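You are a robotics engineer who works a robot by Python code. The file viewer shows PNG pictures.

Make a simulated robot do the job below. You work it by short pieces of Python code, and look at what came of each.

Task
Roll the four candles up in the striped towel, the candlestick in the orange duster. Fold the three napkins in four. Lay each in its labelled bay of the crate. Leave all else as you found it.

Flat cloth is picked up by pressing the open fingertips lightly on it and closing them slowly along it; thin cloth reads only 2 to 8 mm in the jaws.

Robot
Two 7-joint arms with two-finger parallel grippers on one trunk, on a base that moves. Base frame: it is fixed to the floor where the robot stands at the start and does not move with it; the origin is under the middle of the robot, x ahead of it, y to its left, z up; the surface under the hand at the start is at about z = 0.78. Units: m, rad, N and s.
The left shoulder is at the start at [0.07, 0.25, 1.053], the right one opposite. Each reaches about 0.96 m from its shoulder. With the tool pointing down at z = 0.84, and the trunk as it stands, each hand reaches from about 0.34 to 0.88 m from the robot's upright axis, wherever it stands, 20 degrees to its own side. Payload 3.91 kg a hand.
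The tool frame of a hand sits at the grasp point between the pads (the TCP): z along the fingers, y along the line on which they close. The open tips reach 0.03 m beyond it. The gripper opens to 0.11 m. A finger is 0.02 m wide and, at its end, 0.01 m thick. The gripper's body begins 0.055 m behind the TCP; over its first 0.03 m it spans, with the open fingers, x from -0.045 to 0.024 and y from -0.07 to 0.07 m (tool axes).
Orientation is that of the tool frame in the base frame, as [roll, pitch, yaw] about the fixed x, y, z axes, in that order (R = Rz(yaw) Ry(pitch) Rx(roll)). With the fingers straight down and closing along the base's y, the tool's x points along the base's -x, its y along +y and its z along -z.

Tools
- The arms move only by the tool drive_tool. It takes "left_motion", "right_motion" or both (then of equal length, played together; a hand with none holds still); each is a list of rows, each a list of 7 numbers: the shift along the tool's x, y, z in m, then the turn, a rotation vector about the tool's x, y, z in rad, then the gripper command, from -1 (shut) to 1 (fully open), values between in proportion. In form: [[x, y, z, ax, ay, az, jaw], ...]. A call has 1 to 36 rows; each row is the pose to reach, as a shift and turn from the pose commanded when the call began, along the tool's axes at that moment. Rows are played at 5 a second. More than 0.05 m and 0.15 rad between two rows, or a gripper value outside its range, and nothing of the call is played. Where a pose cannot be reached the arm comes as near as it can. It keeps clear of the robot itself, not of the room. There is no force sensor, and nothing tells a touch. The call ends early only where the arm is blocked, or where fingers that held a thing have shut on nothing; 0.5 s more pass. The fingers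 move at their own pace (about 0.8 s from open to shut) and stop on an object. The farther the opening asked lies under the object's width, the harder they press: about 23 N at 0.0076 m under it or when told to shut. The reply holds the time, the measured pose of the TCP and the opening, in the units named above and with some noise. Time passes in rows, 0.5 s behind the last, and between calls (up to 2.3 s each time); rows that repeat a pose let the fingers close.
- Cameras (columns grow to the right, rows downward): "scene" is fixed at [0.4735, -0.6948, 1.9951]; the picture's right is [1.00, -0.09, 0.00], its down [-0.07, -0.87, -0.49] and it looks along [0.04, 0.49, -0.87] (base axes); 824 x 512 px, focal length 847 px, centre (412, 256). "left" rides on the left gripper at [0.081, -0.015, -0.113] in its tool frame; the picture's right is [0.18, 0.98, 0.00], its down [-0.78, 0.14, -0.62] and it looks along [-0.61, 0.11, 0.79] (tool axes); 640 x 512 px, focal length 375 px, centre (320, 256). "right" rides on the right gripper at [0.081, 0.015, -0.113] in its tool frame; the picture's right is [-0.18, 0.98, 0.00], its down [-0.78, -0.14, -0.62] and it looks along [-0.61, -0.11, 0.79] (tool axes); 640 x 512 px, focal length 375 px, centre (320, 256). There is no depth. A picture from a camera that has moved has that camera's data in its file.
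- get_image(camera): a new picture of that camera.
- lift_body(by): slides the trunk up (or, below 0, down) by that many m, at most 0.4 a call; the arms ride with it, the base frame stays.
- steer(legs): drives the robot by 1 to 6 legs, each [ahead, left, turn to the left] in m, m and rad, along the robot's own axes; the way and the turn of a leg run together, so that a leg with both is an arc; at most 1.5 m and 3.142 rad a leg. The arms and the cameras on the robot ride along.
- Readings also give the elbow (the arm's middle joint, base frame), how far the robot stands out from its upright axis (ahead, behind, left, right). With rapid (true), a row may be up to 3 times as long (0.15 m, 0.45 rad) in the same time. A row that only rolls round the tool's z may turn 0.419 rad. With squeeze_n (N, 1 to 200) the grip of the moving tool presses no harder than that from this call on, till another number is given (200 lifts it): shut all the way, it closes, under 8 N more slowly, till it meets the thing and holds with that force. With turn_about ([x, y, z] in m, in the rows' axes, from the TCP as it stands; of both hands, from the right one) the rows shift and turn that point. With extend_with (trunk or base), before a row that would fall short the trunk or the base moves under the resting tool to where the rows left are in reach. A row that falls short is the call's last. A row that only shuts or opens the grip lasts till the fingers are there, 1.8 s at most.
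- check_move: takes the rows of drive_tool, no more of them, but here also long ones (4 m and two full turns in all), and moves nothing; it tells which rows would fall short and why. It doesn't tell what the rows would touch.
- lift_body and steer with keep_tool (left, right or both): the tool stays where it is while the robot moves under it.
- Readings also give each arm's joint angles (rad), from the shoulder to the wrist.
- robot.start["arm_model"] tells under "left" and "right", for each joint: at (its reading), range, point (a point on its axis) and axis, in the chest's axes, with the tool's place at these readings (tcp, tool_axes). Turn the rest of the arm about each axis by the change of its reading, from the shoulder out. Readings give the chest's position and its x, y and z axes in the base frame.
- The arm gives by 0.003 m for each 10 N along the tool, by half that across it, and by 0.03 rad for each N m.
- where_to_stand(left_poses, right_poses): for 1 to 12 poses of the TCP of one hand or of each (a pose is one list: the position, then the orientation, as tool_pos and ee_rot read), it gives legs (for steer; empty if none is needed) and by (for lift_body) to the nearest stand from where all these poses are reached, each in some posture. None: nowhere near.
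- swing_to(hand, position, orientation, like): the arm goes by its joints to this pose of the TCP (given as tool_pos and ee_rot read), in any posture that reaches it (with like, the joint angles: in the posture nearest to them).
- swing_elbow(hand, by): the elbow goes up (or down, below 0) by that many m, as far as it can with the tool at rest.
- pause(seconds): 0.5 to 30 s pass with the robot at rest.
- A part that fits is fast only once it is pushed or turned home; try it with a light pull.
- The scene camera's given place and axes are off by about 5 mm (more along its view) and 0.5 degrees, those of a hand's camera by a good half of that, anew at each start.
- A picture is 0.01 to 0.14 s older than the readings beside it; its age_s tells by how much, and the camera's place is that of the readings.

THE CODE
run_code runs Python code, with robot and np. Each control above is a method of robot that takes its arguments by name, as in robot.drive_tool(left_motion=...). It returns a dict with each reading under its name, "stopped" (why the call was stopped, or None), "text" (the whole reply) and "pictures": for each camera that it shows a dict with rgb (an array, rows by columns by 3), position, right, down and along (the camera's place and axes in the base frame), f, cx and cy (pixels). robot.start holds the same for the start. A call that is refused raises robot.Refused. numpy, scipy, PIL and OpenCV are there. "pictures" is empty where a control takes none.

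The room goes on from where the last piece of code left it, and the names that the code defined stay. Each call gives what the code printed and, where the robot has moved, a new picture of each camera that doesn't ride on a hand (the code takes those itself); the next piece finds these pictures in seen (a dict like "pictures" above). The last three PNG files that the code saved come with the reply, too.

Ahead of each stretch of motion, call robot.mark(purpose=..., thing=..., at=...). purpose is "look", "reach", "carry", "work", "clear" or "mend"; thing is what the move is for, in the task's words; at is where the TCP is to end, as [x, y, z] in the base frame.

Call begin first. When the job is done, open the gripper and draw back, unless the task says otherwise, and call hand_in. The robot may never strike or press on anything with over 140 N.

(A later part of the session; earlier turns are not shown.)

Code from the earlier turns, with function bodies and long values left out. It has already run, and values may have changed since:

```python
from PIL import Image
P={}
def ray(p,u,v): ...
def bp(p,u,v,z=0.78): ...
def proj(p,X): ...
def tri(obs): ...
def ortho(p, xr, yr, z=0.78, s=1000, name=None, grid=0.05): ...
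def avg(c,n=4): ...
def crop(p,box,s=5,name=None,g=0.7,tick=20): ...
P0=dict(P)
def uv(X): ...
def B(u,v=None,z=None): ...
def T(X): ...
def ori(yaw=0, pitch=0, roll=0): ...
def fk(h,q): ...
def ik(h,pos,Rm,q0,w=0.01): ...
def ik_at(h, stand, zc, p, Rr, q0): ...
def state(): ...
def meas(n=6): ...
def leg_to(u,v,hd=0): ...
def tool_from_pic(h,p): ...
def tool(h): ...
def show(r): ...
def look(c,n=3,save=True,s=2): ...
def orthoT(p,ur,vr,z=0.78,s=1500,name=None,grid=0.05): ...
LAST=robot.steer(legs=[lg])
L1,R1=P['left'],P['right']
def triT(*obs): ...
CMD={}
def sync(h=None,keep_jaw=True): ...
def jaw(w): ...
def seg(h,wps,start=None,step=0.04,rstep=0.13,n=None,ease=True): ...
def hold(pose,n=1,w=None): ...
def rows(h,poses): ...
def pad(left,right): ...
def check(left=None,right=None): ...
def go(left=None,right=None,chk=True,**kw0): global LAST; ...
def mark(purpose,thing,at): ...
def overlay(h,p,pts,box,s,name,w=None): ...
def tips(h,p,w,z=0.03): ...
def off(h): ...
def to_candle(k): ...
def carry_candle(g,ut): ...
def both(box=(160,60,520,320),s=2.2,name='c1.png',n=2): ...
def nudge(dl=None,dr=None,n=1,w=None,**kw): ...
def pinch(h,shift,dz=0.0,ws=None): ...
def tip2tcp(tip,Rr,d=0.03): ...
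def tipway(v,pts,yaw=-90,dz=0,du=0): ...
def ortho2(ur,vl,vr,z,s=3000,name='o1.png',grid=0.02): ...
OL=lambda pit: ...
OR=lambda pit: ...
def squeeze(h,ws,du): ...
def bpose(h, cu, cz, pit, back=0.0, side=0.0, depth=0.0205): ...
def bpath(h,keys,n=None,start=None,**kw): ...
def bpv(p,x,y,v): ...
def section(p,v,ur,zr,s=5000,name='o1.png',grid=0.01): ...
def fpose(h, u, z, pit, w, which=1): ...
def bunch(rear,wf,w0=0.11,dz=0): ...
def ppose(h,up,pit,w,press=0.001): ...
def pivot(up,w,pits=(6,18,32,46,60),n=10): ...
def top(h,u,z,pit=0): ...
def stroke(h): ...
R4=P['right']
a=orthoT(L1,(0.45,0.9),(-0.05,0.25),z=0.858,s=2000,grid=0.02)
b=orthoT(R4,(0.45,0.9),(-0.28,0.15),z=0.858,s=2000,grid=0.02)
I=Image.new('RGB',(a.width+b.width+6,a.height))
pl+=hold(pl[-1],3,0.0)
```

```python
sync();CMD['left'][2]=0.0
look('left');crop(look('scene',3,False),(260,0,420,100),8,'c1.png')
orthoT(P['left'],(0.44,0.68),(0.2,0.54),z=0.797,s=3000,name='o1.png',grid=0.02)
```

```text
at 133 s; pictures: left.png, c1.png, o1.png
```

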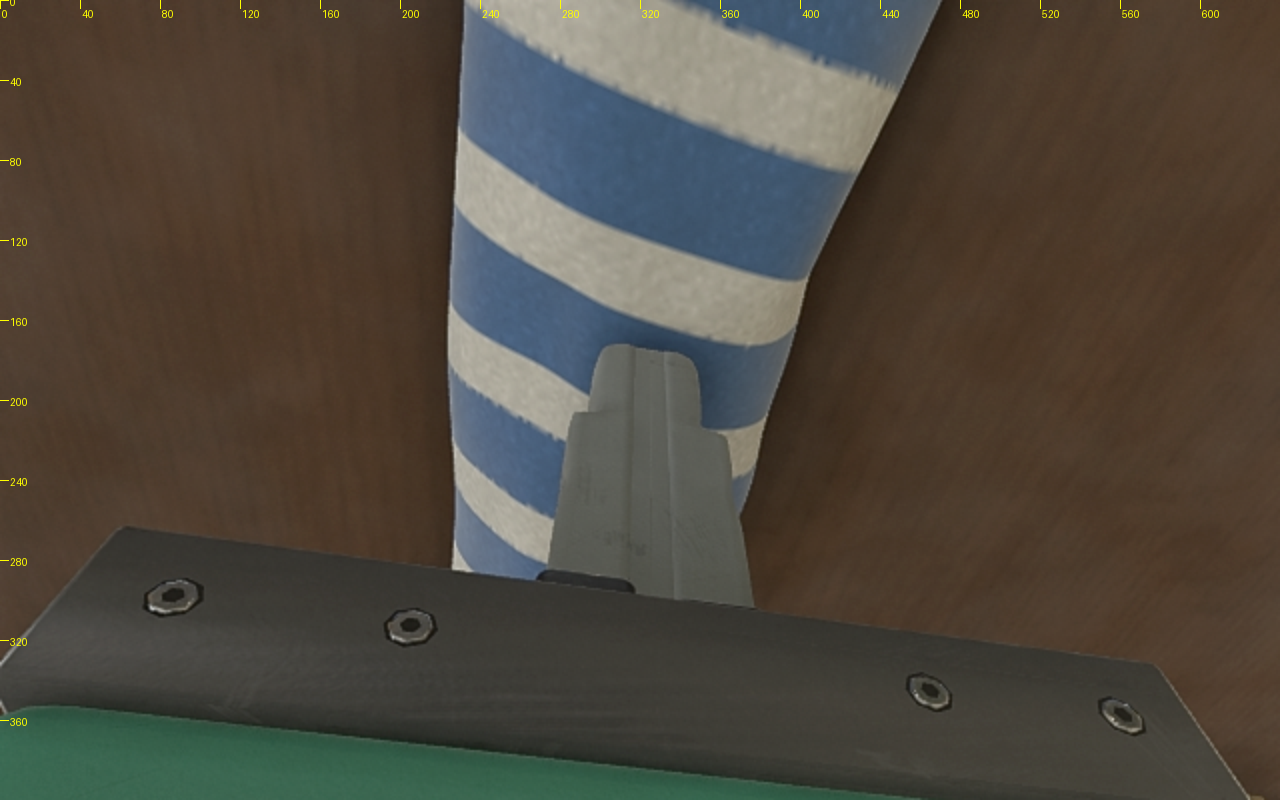

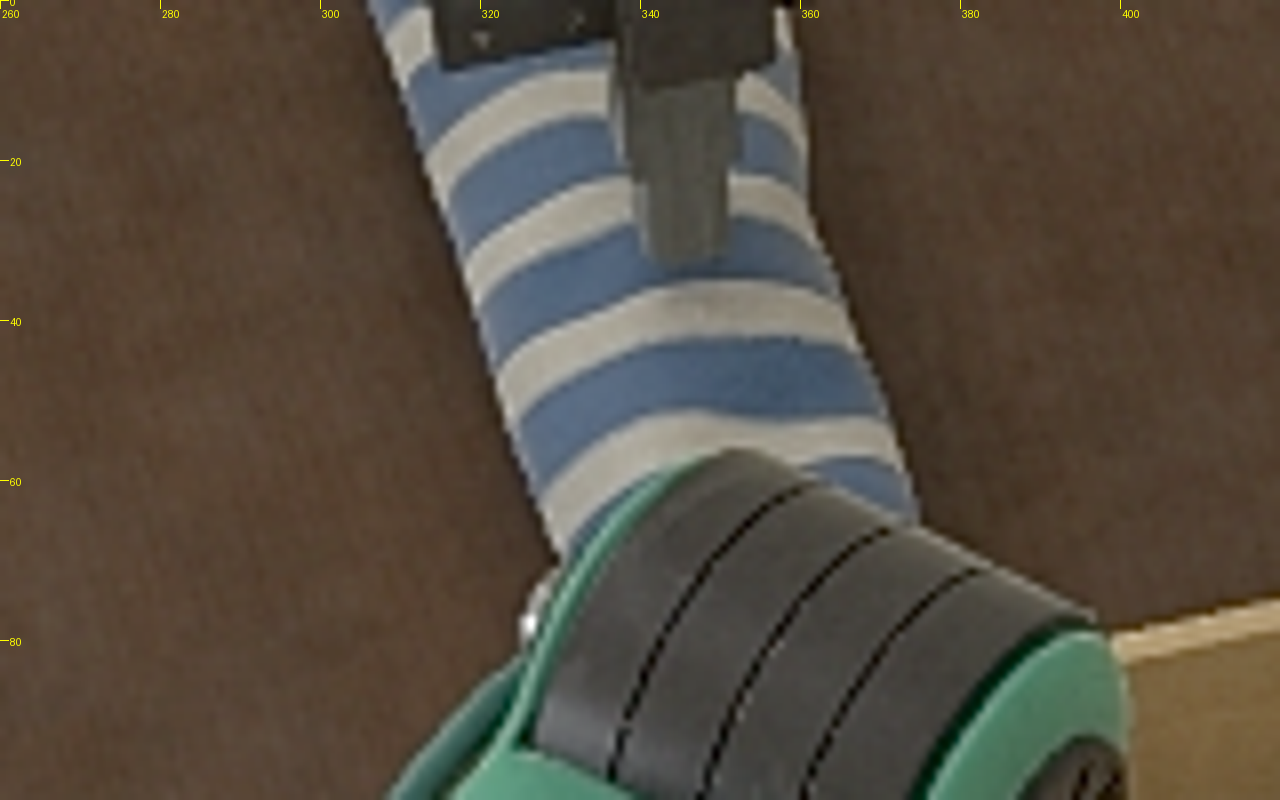

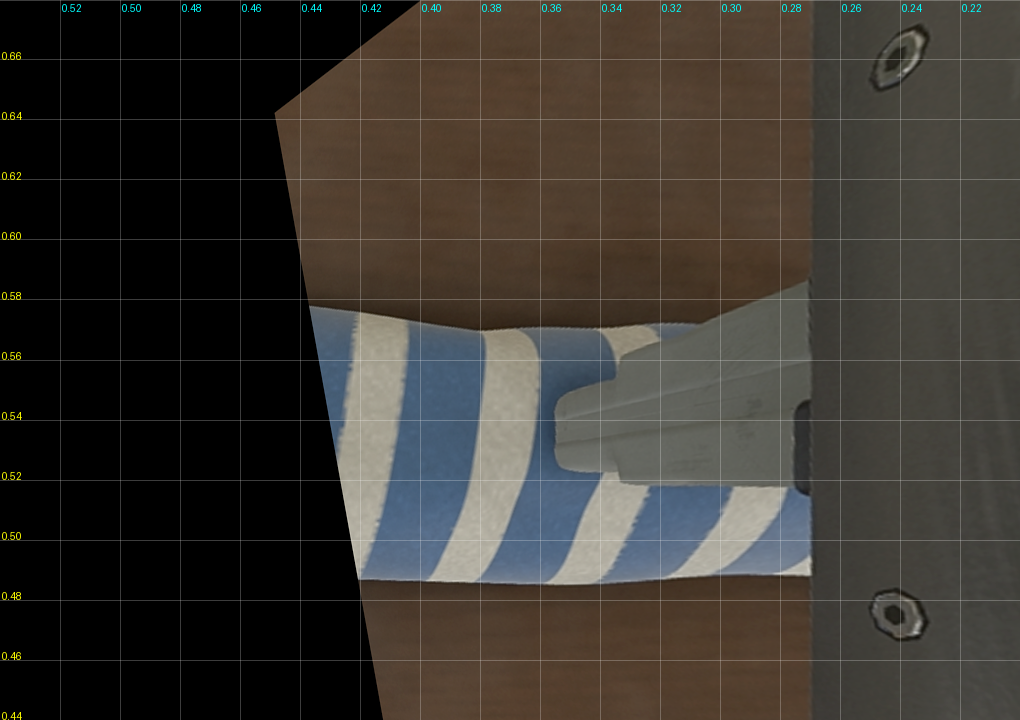

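```python
mark('mend','candles in striped towel',(0.528,0.357,0.813))
pl=seg('left',[((0.529,0.357,0.866),ori(-90),0.11)],n=3,ease=False)
pl+=seg('left',[((0.529,0.357,0.8132),)],start=pl[-1],n=5)
go(left=pl,squeeze_n=40)
pl=[[np.array([0.529,0.357,0.8132]),ori(-90),w] for w in [0.096,0.084,0.072,0.06,0.05,0.04,0.03,0.02,0.02,0.02]]
go(left=pl)
look('left');crop(look('scene',3,False),(260,0,420,100),8,'c1.png')
```

```text
t 134.6 stopped None
left [0.5293 0.3573 0.8136] yaw,roll,pitch [-90.2  -0.3   0.2] open 0.1099 q [ 1.77  0.5  -1.97  1.72  1.71 -1.24 -0.41] elb [0.37 0.67 1.12]
right [ 0.4591 -0.1192  1.0194] yaw,roll,pitch [0.1 0.2 0.1] open 0.0711 q [ 2.24  1.11 -1.98  1.89 -1.24  1.66 -2.41] elb [ 0.17 -0.35  1.17]
base [-0.0584  0.2501] -0.003 chest z 1.0557
 err left [ 0.1 -0.6  0.2] mm [-0.19  0.21 -0.23]
 err right [-0.  -0.1 -0. ] mm [ 0.01  0.   -0.01]
t 137.8 stopped None
left [0.5288 0.3576 0.8131] yaw,roll,pitch [-90.2  -0.1  -0.2] open 0.0641 q [ 1.77  0.5  -1.97  1.72  1.7  -1.24 -0.4 ] elb [0.37 0.67 1.12]
right [ 0.4591 -0.1192  1.0193] yaw,roll,pitch [0.1 0.2 0.1] open 0.0711 q [ 2.23  1.11 -1.98  1.89 -1.24  1.66 -2.41] elb [ 0.17 -0.35  1.17]
base [-0.0584  0.2501] -0.003 chest z 1.0557
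 err left [-0.3 -0.2 -0.3] mm [-0.01 -0.17 -0.18]
 err right [-0.  -0.1 -0. ] mm [ 0.01  0.   -0.  ]
at 138 s; pictures: scene, left.png, c1.png
```

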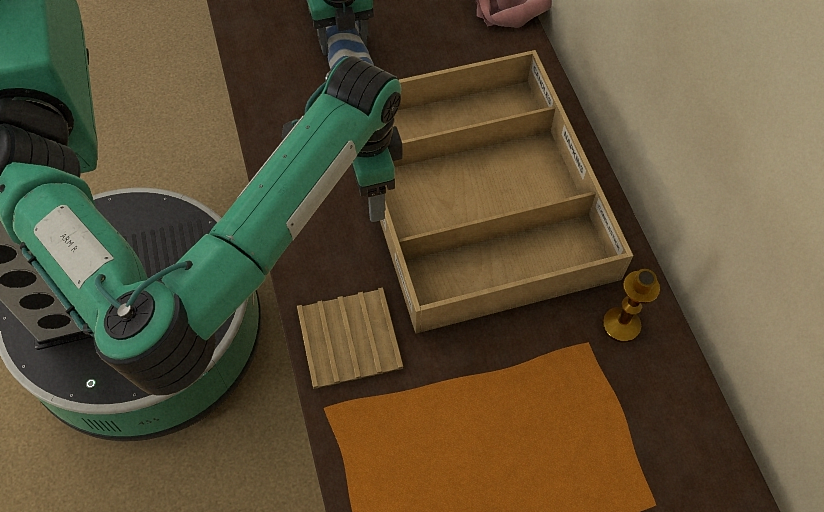

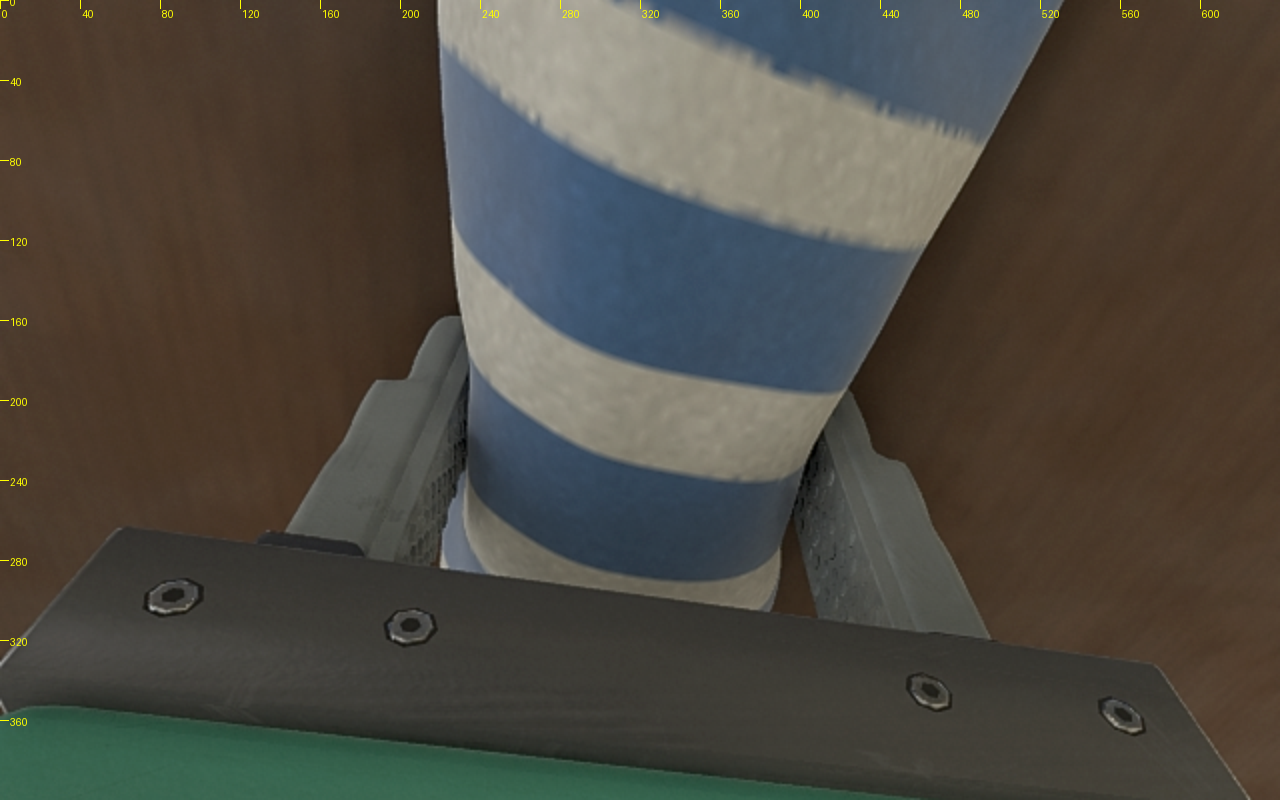

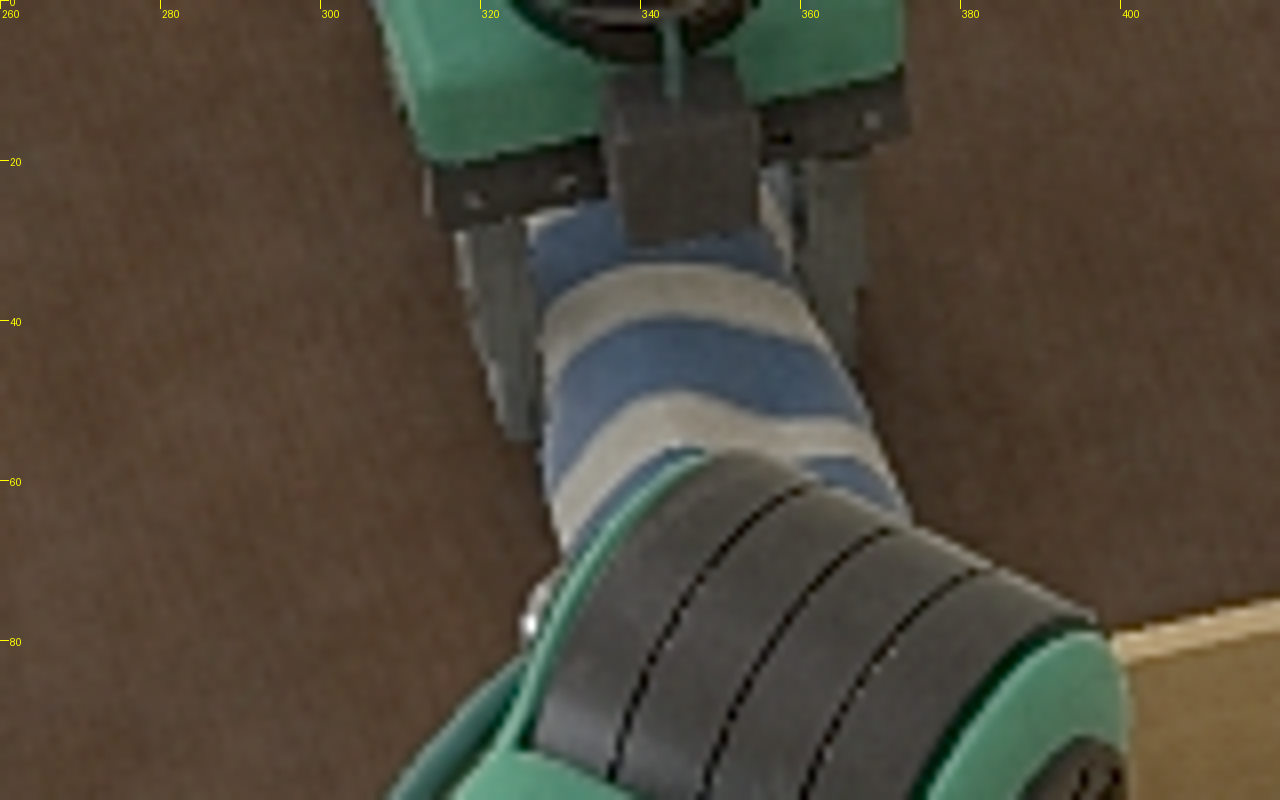

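```python
mark('mend','candles in striped towel',(0.529,0.357,0.8115))
Q=lambda z,w,u=0.529:[np.array([u,0.357,z]),ori(-90),w]
pl=[Q(0.8132,0.071),Q(0.8132,0.071),Q(0.8185,0.071),Q(0.8185,0.071),Q(0.8185,0.05),Q(0.8185,0.05),Q(0.816,0.035),Q(0.8135,0.025),Q(0.8115,0.015),Q(0.8115,0.015),Q(0.8115,0.015),Q(0.8115,0.015)]
go(left=pl,squeeze_n=35)
look('left');crop(look('scene',3,False),(260,0,420,100),8,'c1.png')
```

```text
t 145.9 stopped None
left [0.5291 0.3572 0.8132] yaw,roll,pitch [-90.1  -0.   -0.2] open 0.0438 q [ 1.77  0.5  -1.97  1.72  1.7  -1.25 -0.4 ] elb [0.37 0.67 1.12]
right [ 0.4589 -0.1192  1.0194] yaw,roll,pitch [0.1 0.2 0.1] open 0.0711 q [ 2.23  1.11 -1.98  1.89 -1.24  1.66 -2.41] elb [ 0.17 -0.35  1.17]
base [-0.0584  0.2501] -0.003 chest z 1.0558
 err left [ 0.1 -0.5  1.4] mm [ 0.11 -0.18 -0.07]
 err right [-0.2 -0.1  0. ] mm [ 0.01 -0.01 -0.01]
at 146 s; pictures: scene, left.png, c1.png
```

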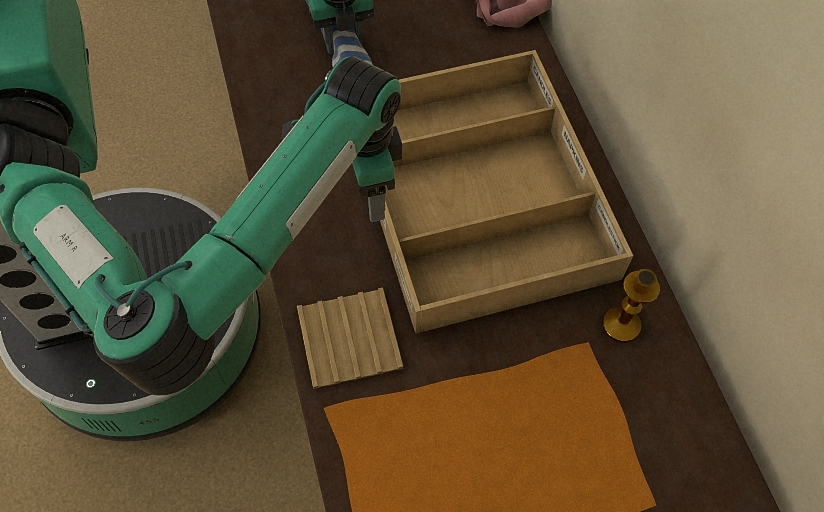

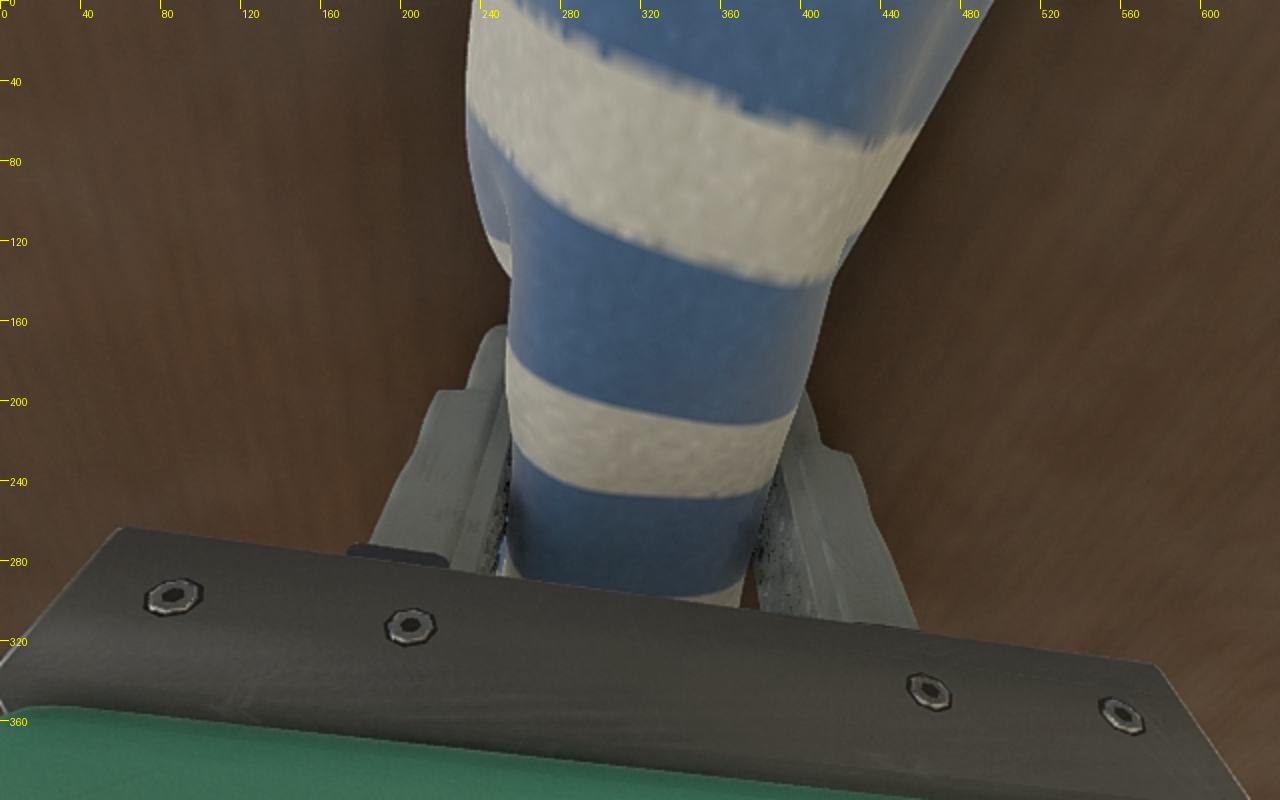

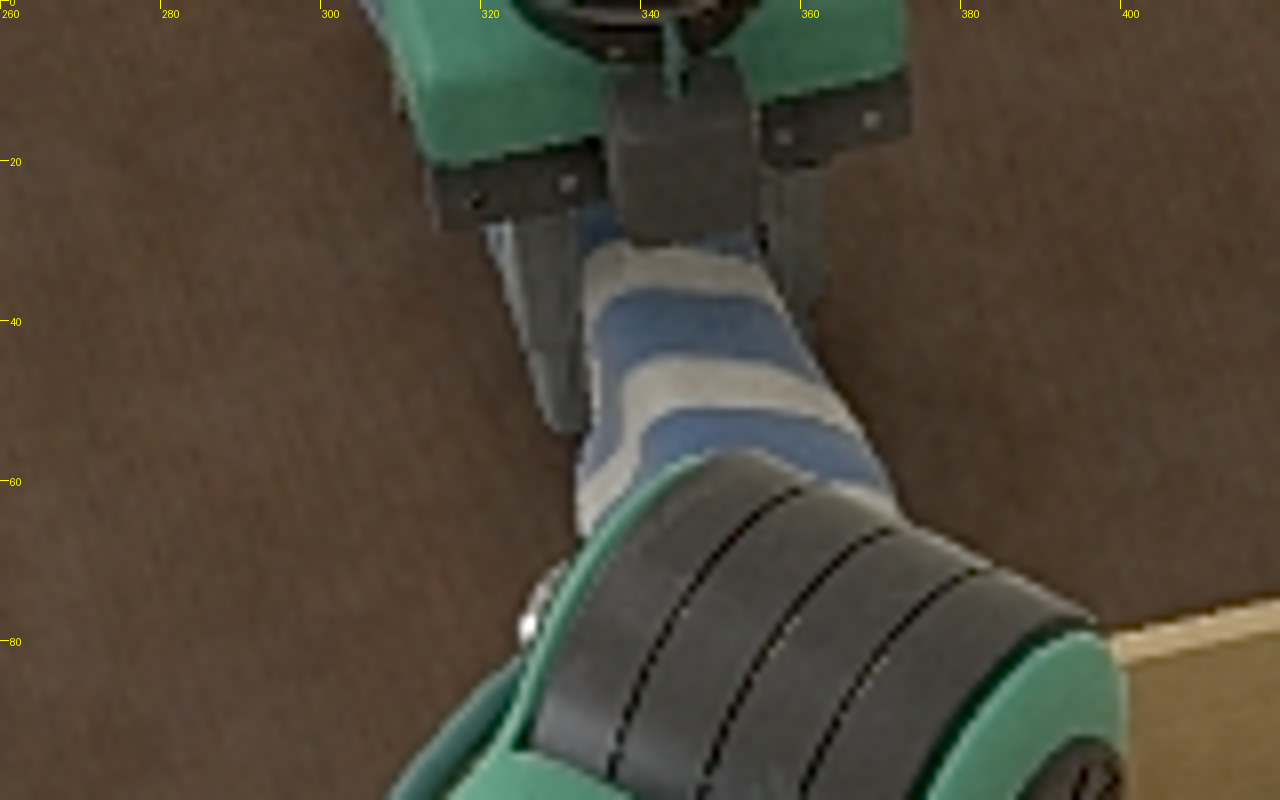

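```python
mark('carry','candles in striped towel',(0.529,0.357,0.845))
pl=[Q(z,0.01) for z in [0.8135,0.816,0.819,0.822,0.826,0.83,0.835,0.84,0.845]]
go(left=pl)
look('left');crop(look('scene',3,False),(260,0,420,100),8,'c1.png')
```

```text
t 148.4 stopped None
left [0.5291 0.3575 0.844 ] yaw,roll,pitch [-90.2  -0.1   0.1] open 0.0241 q [ 1.81  0.51 -1.95  1.73  1.74 -1.29 -0.42] elb [0.36 0.68 1.14]
right [ 0.4594 -0.119   1.0192] yaw,roll,pitch [0.1 0.2 0.1] open 0.0711 q [ 2.23  1.11 -1.98  1.89 -1.24  1.66 -2.41] elb [ 0.17 -0.35  1.17]
base [-0.0584  0.2501] -0.003 chest z 1.0566
 err left [-0.2 -0.5 -1. ] mm [-0.03  0.19 -0.21]
 err right [ 0.1  0.1 -0. ] mm [-0.    0.01  0.  ]
at 149 s; pictures: scene, left.png, c1.png
```

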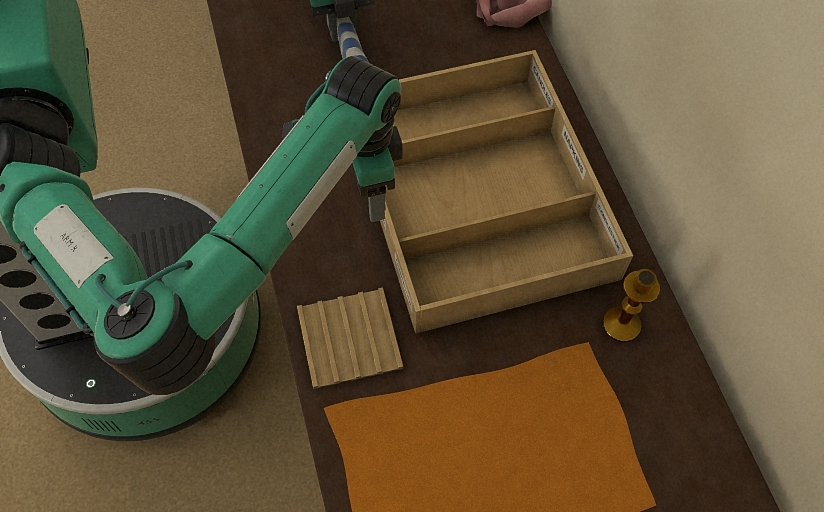

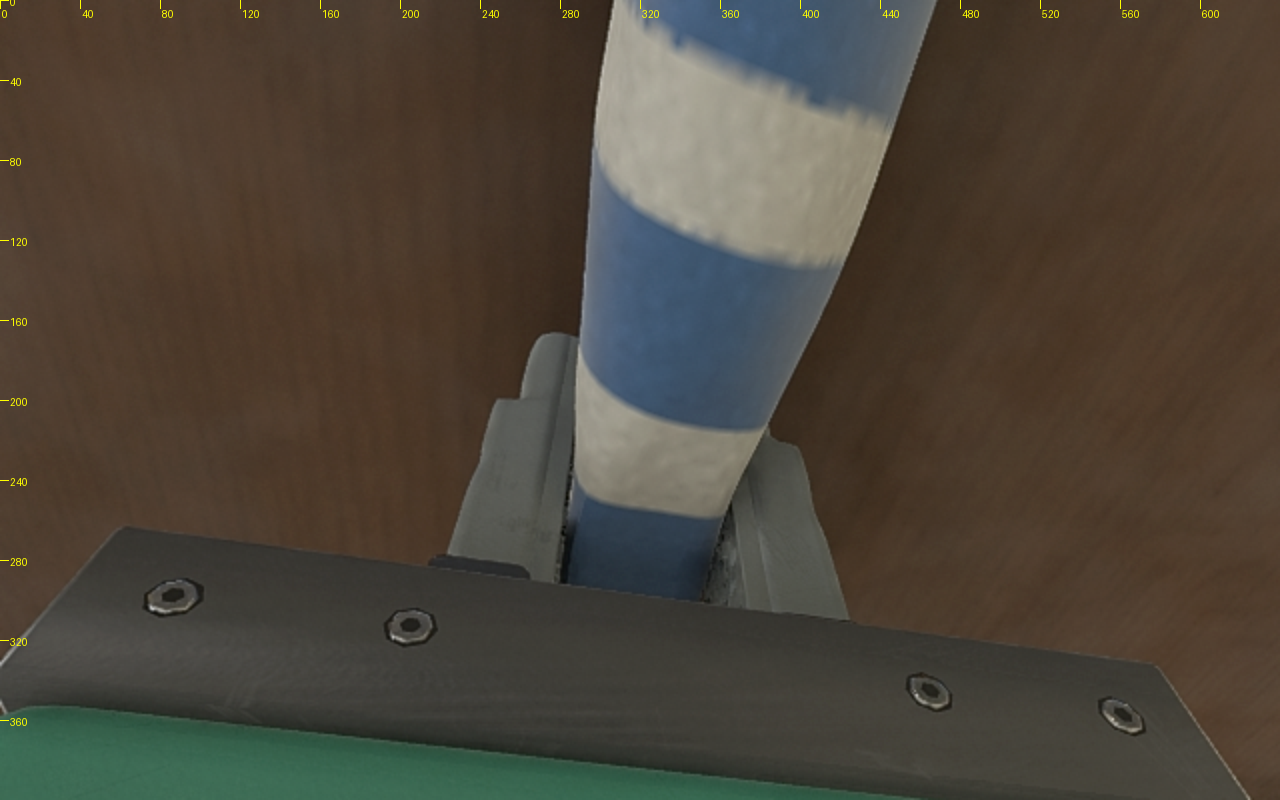

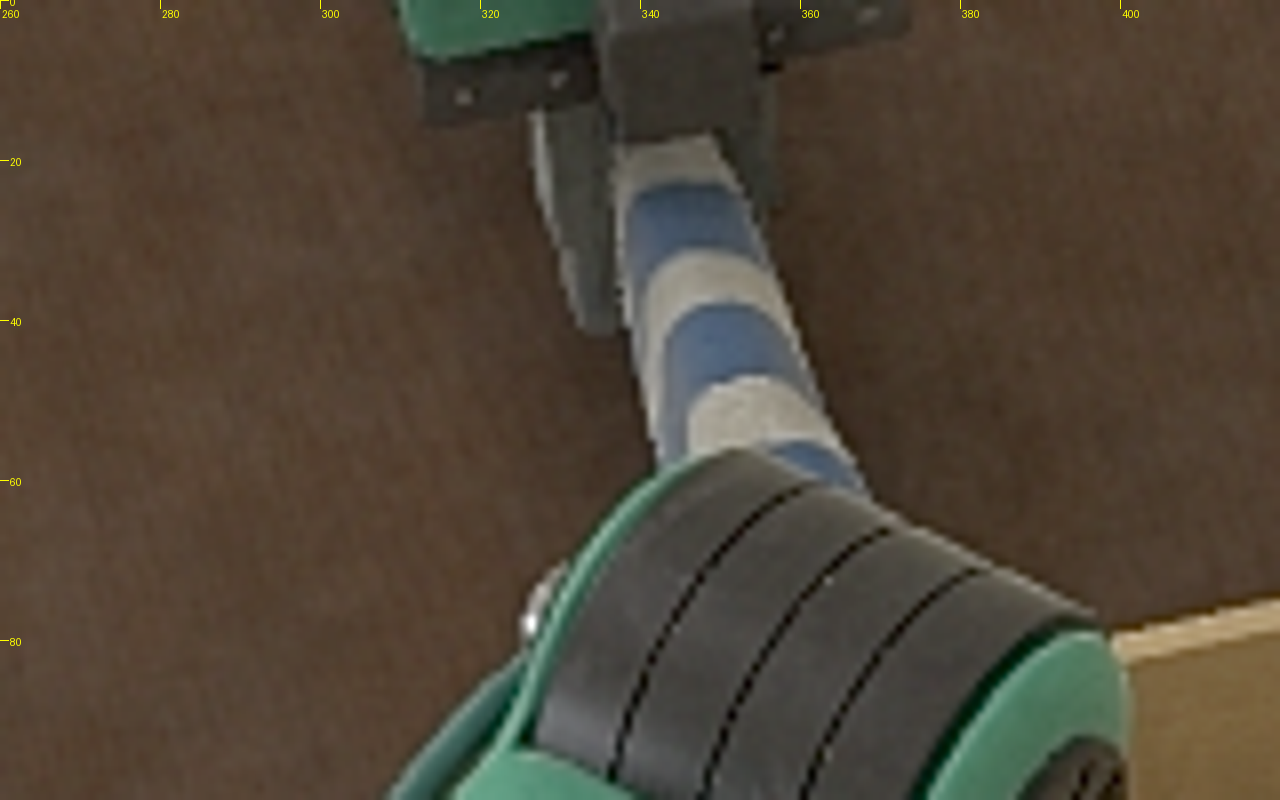

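```python
mark('carry','candles in striped towel',(0.664,0.12,0.965))
pl=seg('left',[((0.529,0.357,0.90),),((0.535,0.35,0.955),)],step=0.02)
pl=pl[:-1]+seg('left',[((0.535,0.35,0.96),),((0.58,0.27,0.98),ori(-55)),((0.662,0.12,0.97),ori(0))],start=pl[-2],step=0.03,rstep=0.11)
print(len(pl))
go(left=pl)
look('left');crop(look('scene',3,False),(300,0,620,200),4,'c1.png')
```

```text
22
t 154.1 stopped None
left [0.6618 0.1203 0.9711] yaw,roll,pitch [ 0.1 -0.1 -0. ] open 0.0241 q [ 1.84 -0.28 -1.94  0.54  2.09 -1.57  0.78] elb [0.38 0.37 1.15]
right [ 0.4593 -0.1193  1.0192] yaw,roll,pitch [0.1 0.2 0.1] open 0.0711 q [ 2.24  1.1  -1.98  1.89 -1.24  1.66 -2.41] elb [ 0.17 -0.35  1.17]
base [-0.0584  0.2501] -0.003 chest z 1.0556
 err left [-0.5  0.1  1.1] mm [ 0.   -0.03  0.09]
 err right [ 0.2 -0.1 -0.1] mm [ 0.    0.01 -0.01]
at 154 s; pictures: scene, left.png, c1.png
```

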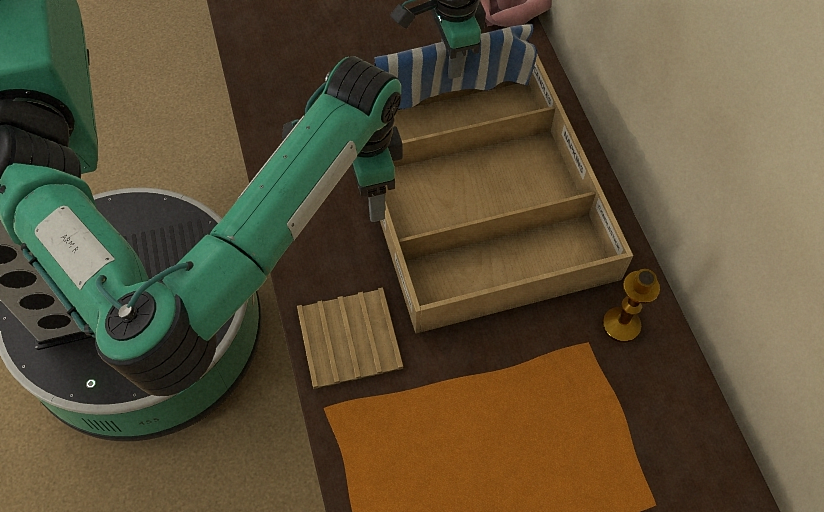

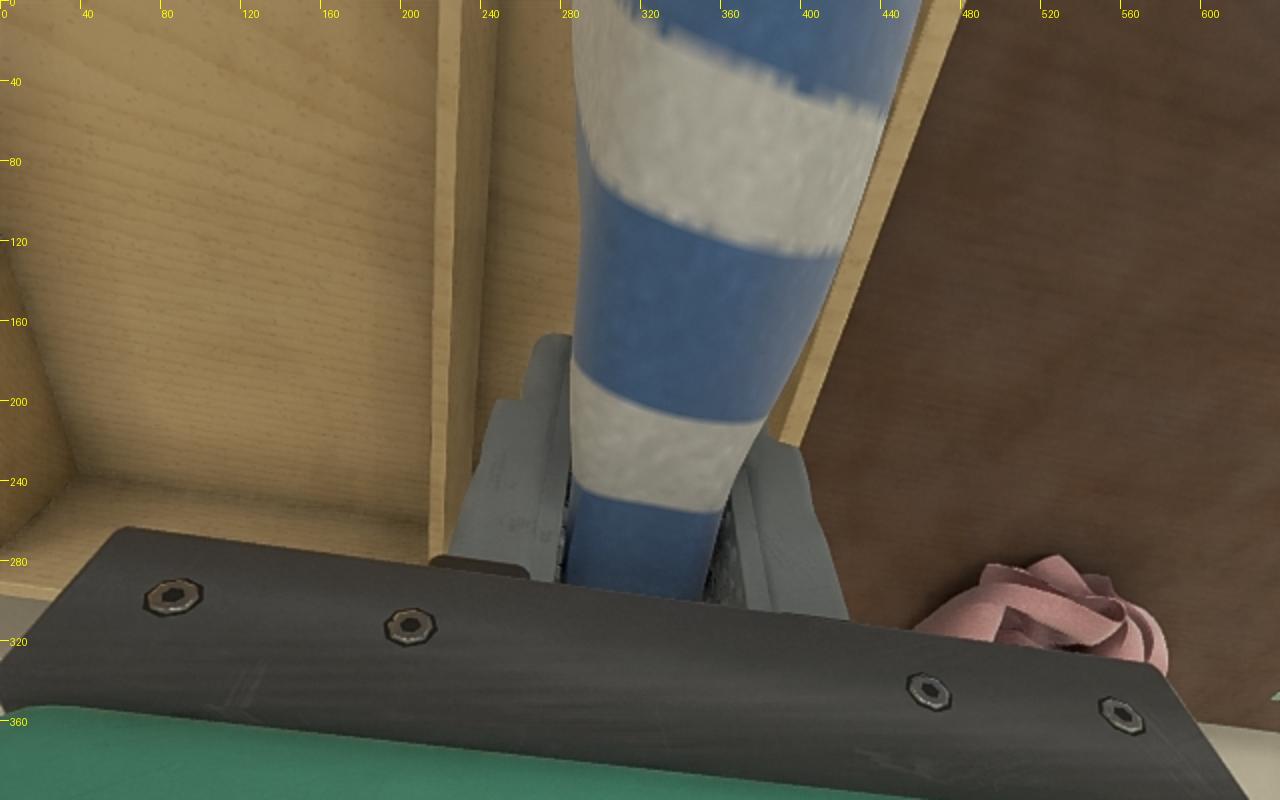

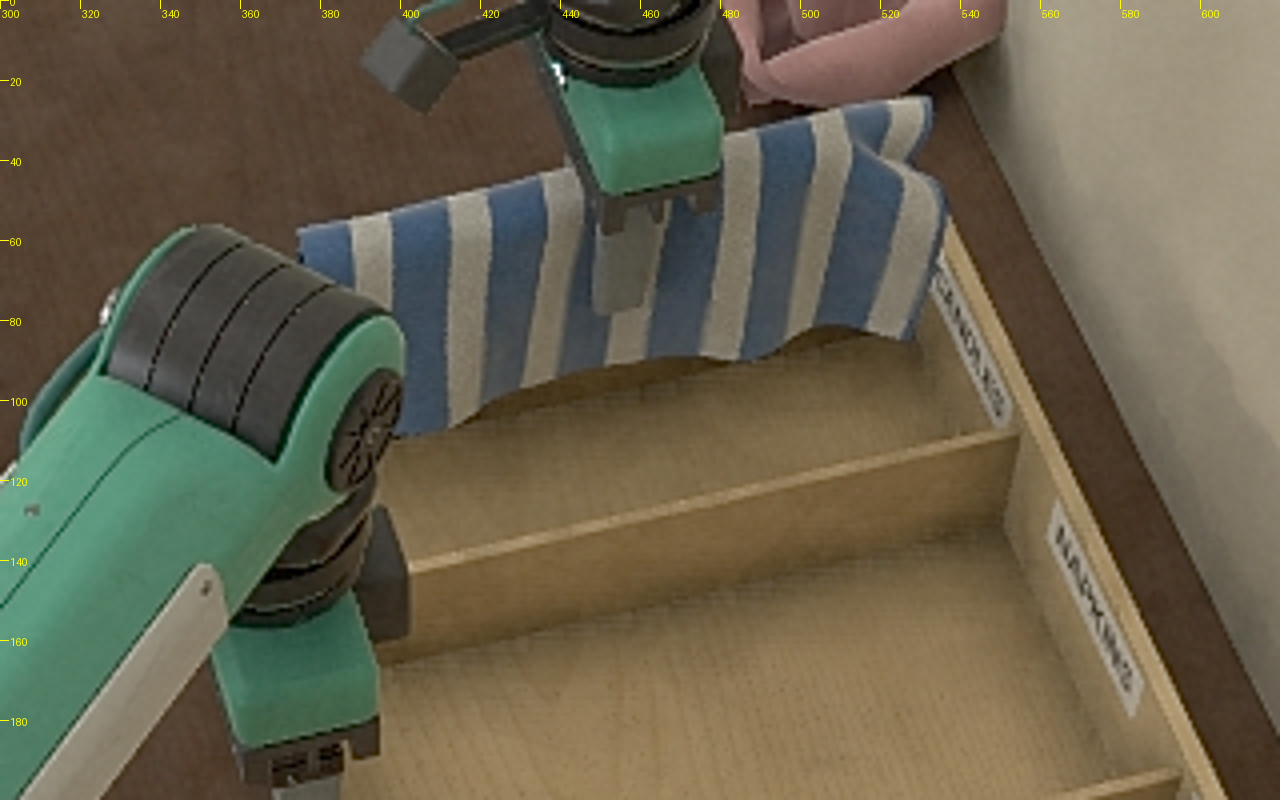

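```python
S=P['scene']
for px in [(374.5,58),(533,25),(536.5,50),(528,85),(460,89),(400,109)]:print(px,bpv(S,*px,0.12+0.006-0.01))
print('finger tip',bpv(S,454,78,0.12+0.006-0.022), T(LAST['left_tool_pos']))
```

```text
(374.5, 58) [0.5258 0.116  1.0134]
(533, 25) [0.785 0.116 1.011]
(536.5, 50) [0.799  0.116  0.9509]
(528, 85) [0.7949 0.116  0.8661]
(460, 89) [0.6698 0.116  0.8958]
(400, 109) [0.5648 0.116  0.8788]
finger tip [0.6534 0.104  0.9412] [0.6618 0.1203 0.9711]
at 154 s; pictures: none, as the robot has not moved
```

```python
mark('carry','candles in striped towel',(0.66,0.116,0.835))
pl=seg('left',[((0.66,0.148,0.93),),((0.66,0.153,0.885),),((0.66,0.143,0.86),ori(0,0,3)),((0.66,0.126,0.843),ori(0,0,8)),((0.66,0.114,0.835),ori(0,0,10))],step=0.014)
print(len(pl),T(ori(0,0,10).apply([0,0,-1])))
go(left=pl)
look('left');crop(look('scene',3,False),(300,0,620,200),4,'c1.png')
```

```text
13 [ 0.     -0.1736  0.9848]
t 157.4 stopped None
left [0.6586 0.1124 0.8431] yaw,roll,pitch [-0.3 10.2 -0.3] open 0.0244 q [ 1.53 -0.41 -1.56  0.34  1.4  -1.66  0.75] elb [0.37 0.32 1.04]
right [ 0.4582 -0.1195  1.0196] yaw,roll,pitch [-0.   0.2 -0. ] open 0.0711 q [ 2.23  1.1  -1.98  1.89 -1.24  1.66 -2.41] elb [ 0.17 -0.35  1.17]
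base [-0.0584  0.2501] -0.003 chest z 1.0561
 err left [-1.7 -1.5  8.4] mm [ 0.33 -0.29 -0.32]
 err right [-0.6 -0.3  0.1] mm [ 0.01 -0.03 -0.02]
at 158 s; pictures: scene, left.png, c1.png
```

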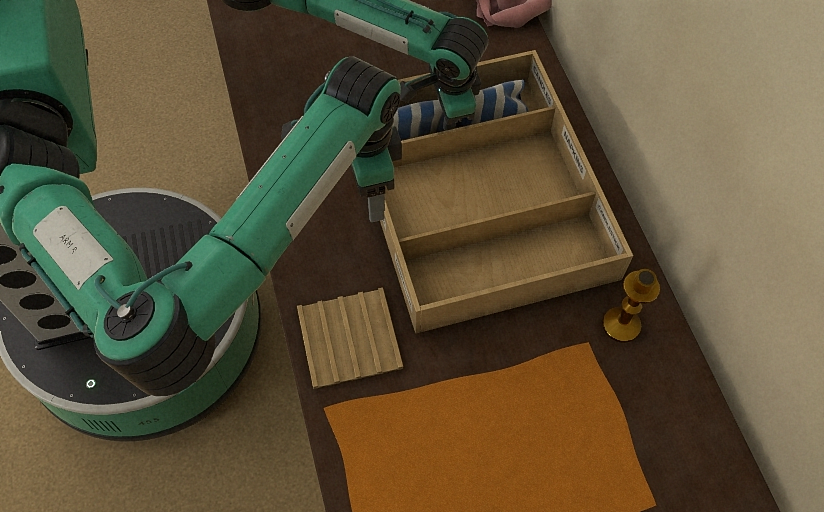

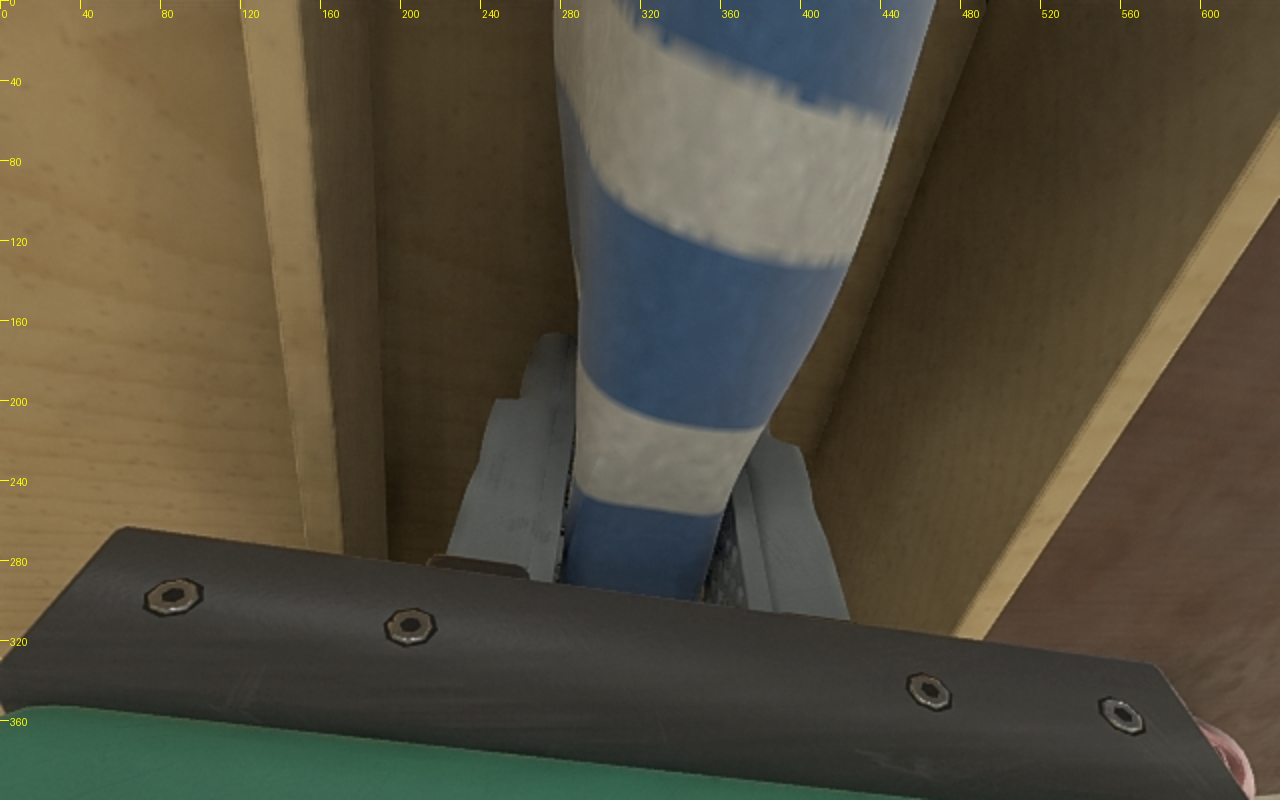

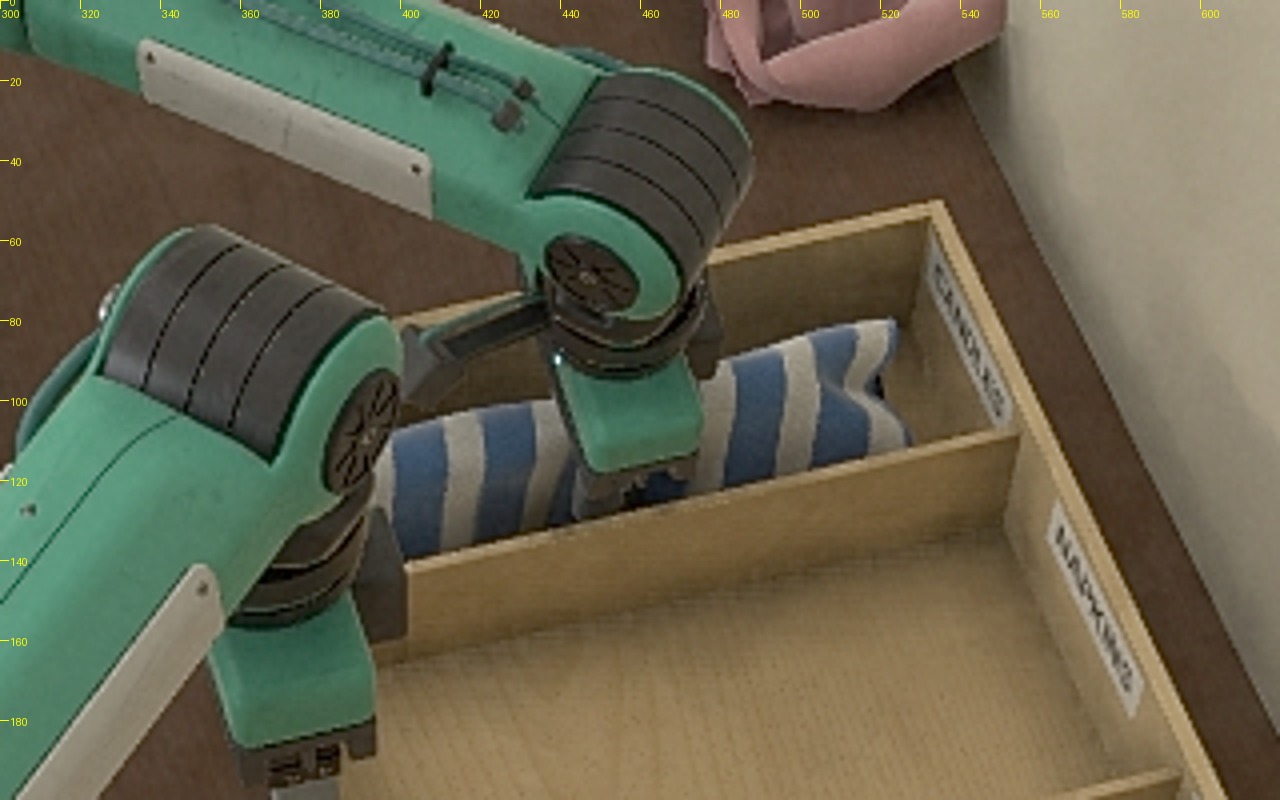

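```python
mark('clear','candles in striped towel',(0.60,0.2,1.03))
pl=[[np.array([0.66,0.115,0.844]),ori(0,0,9),0.02],[np.array([0.66,0.116,0.847]),ori(0,0,7),0.035],[np.array([0.66,0.117,0.85]),ori(0,0,4),0.05],[np.array([0.66,0.118,0.856]),ori(0,0,2),0.055]]
pl+=seg('left',[((0.66,0.119,0.91),ori(0),0.058),((0.60,0.16,1.02),ori(0),0.06)],start=pl[-1],step=0.025)
go(left=pl)
look('left');crop(look('scene',3,False),(300,0,620,200),4,'c1.png')
```

```text
t 161.7 stopped None
left [0.5996 0.16   1.0207] yaw,roll,pitch [-0.   0.2 -0.1] open 0.0586 q [ 1.72 -0.03 -1.35  1.03  1.58 -1.83  1.08] elb [0.41 0.47 1.12]
right [ 0.4592 -0.1193  1.0194] yaw,roll,pitch [0.1 0.2 0.1] open 0.0711 q [ 2.23  1.11 -1.98  1.89 -1.24  1.66 -2.41] elb [ 0.17 -0.35  1.17]
base [-0.0584  0.2501] -0.003 chest z 1.0564
 err left [-0.7  0.1  0.6] mm [ 0.3  -0.11  0.01]
 err right [ 0.1 -0.1 -0.1] mm [ 0.02  0.   -0.  ]
at 162 s; pictures: scene, left.png, c1.png
```

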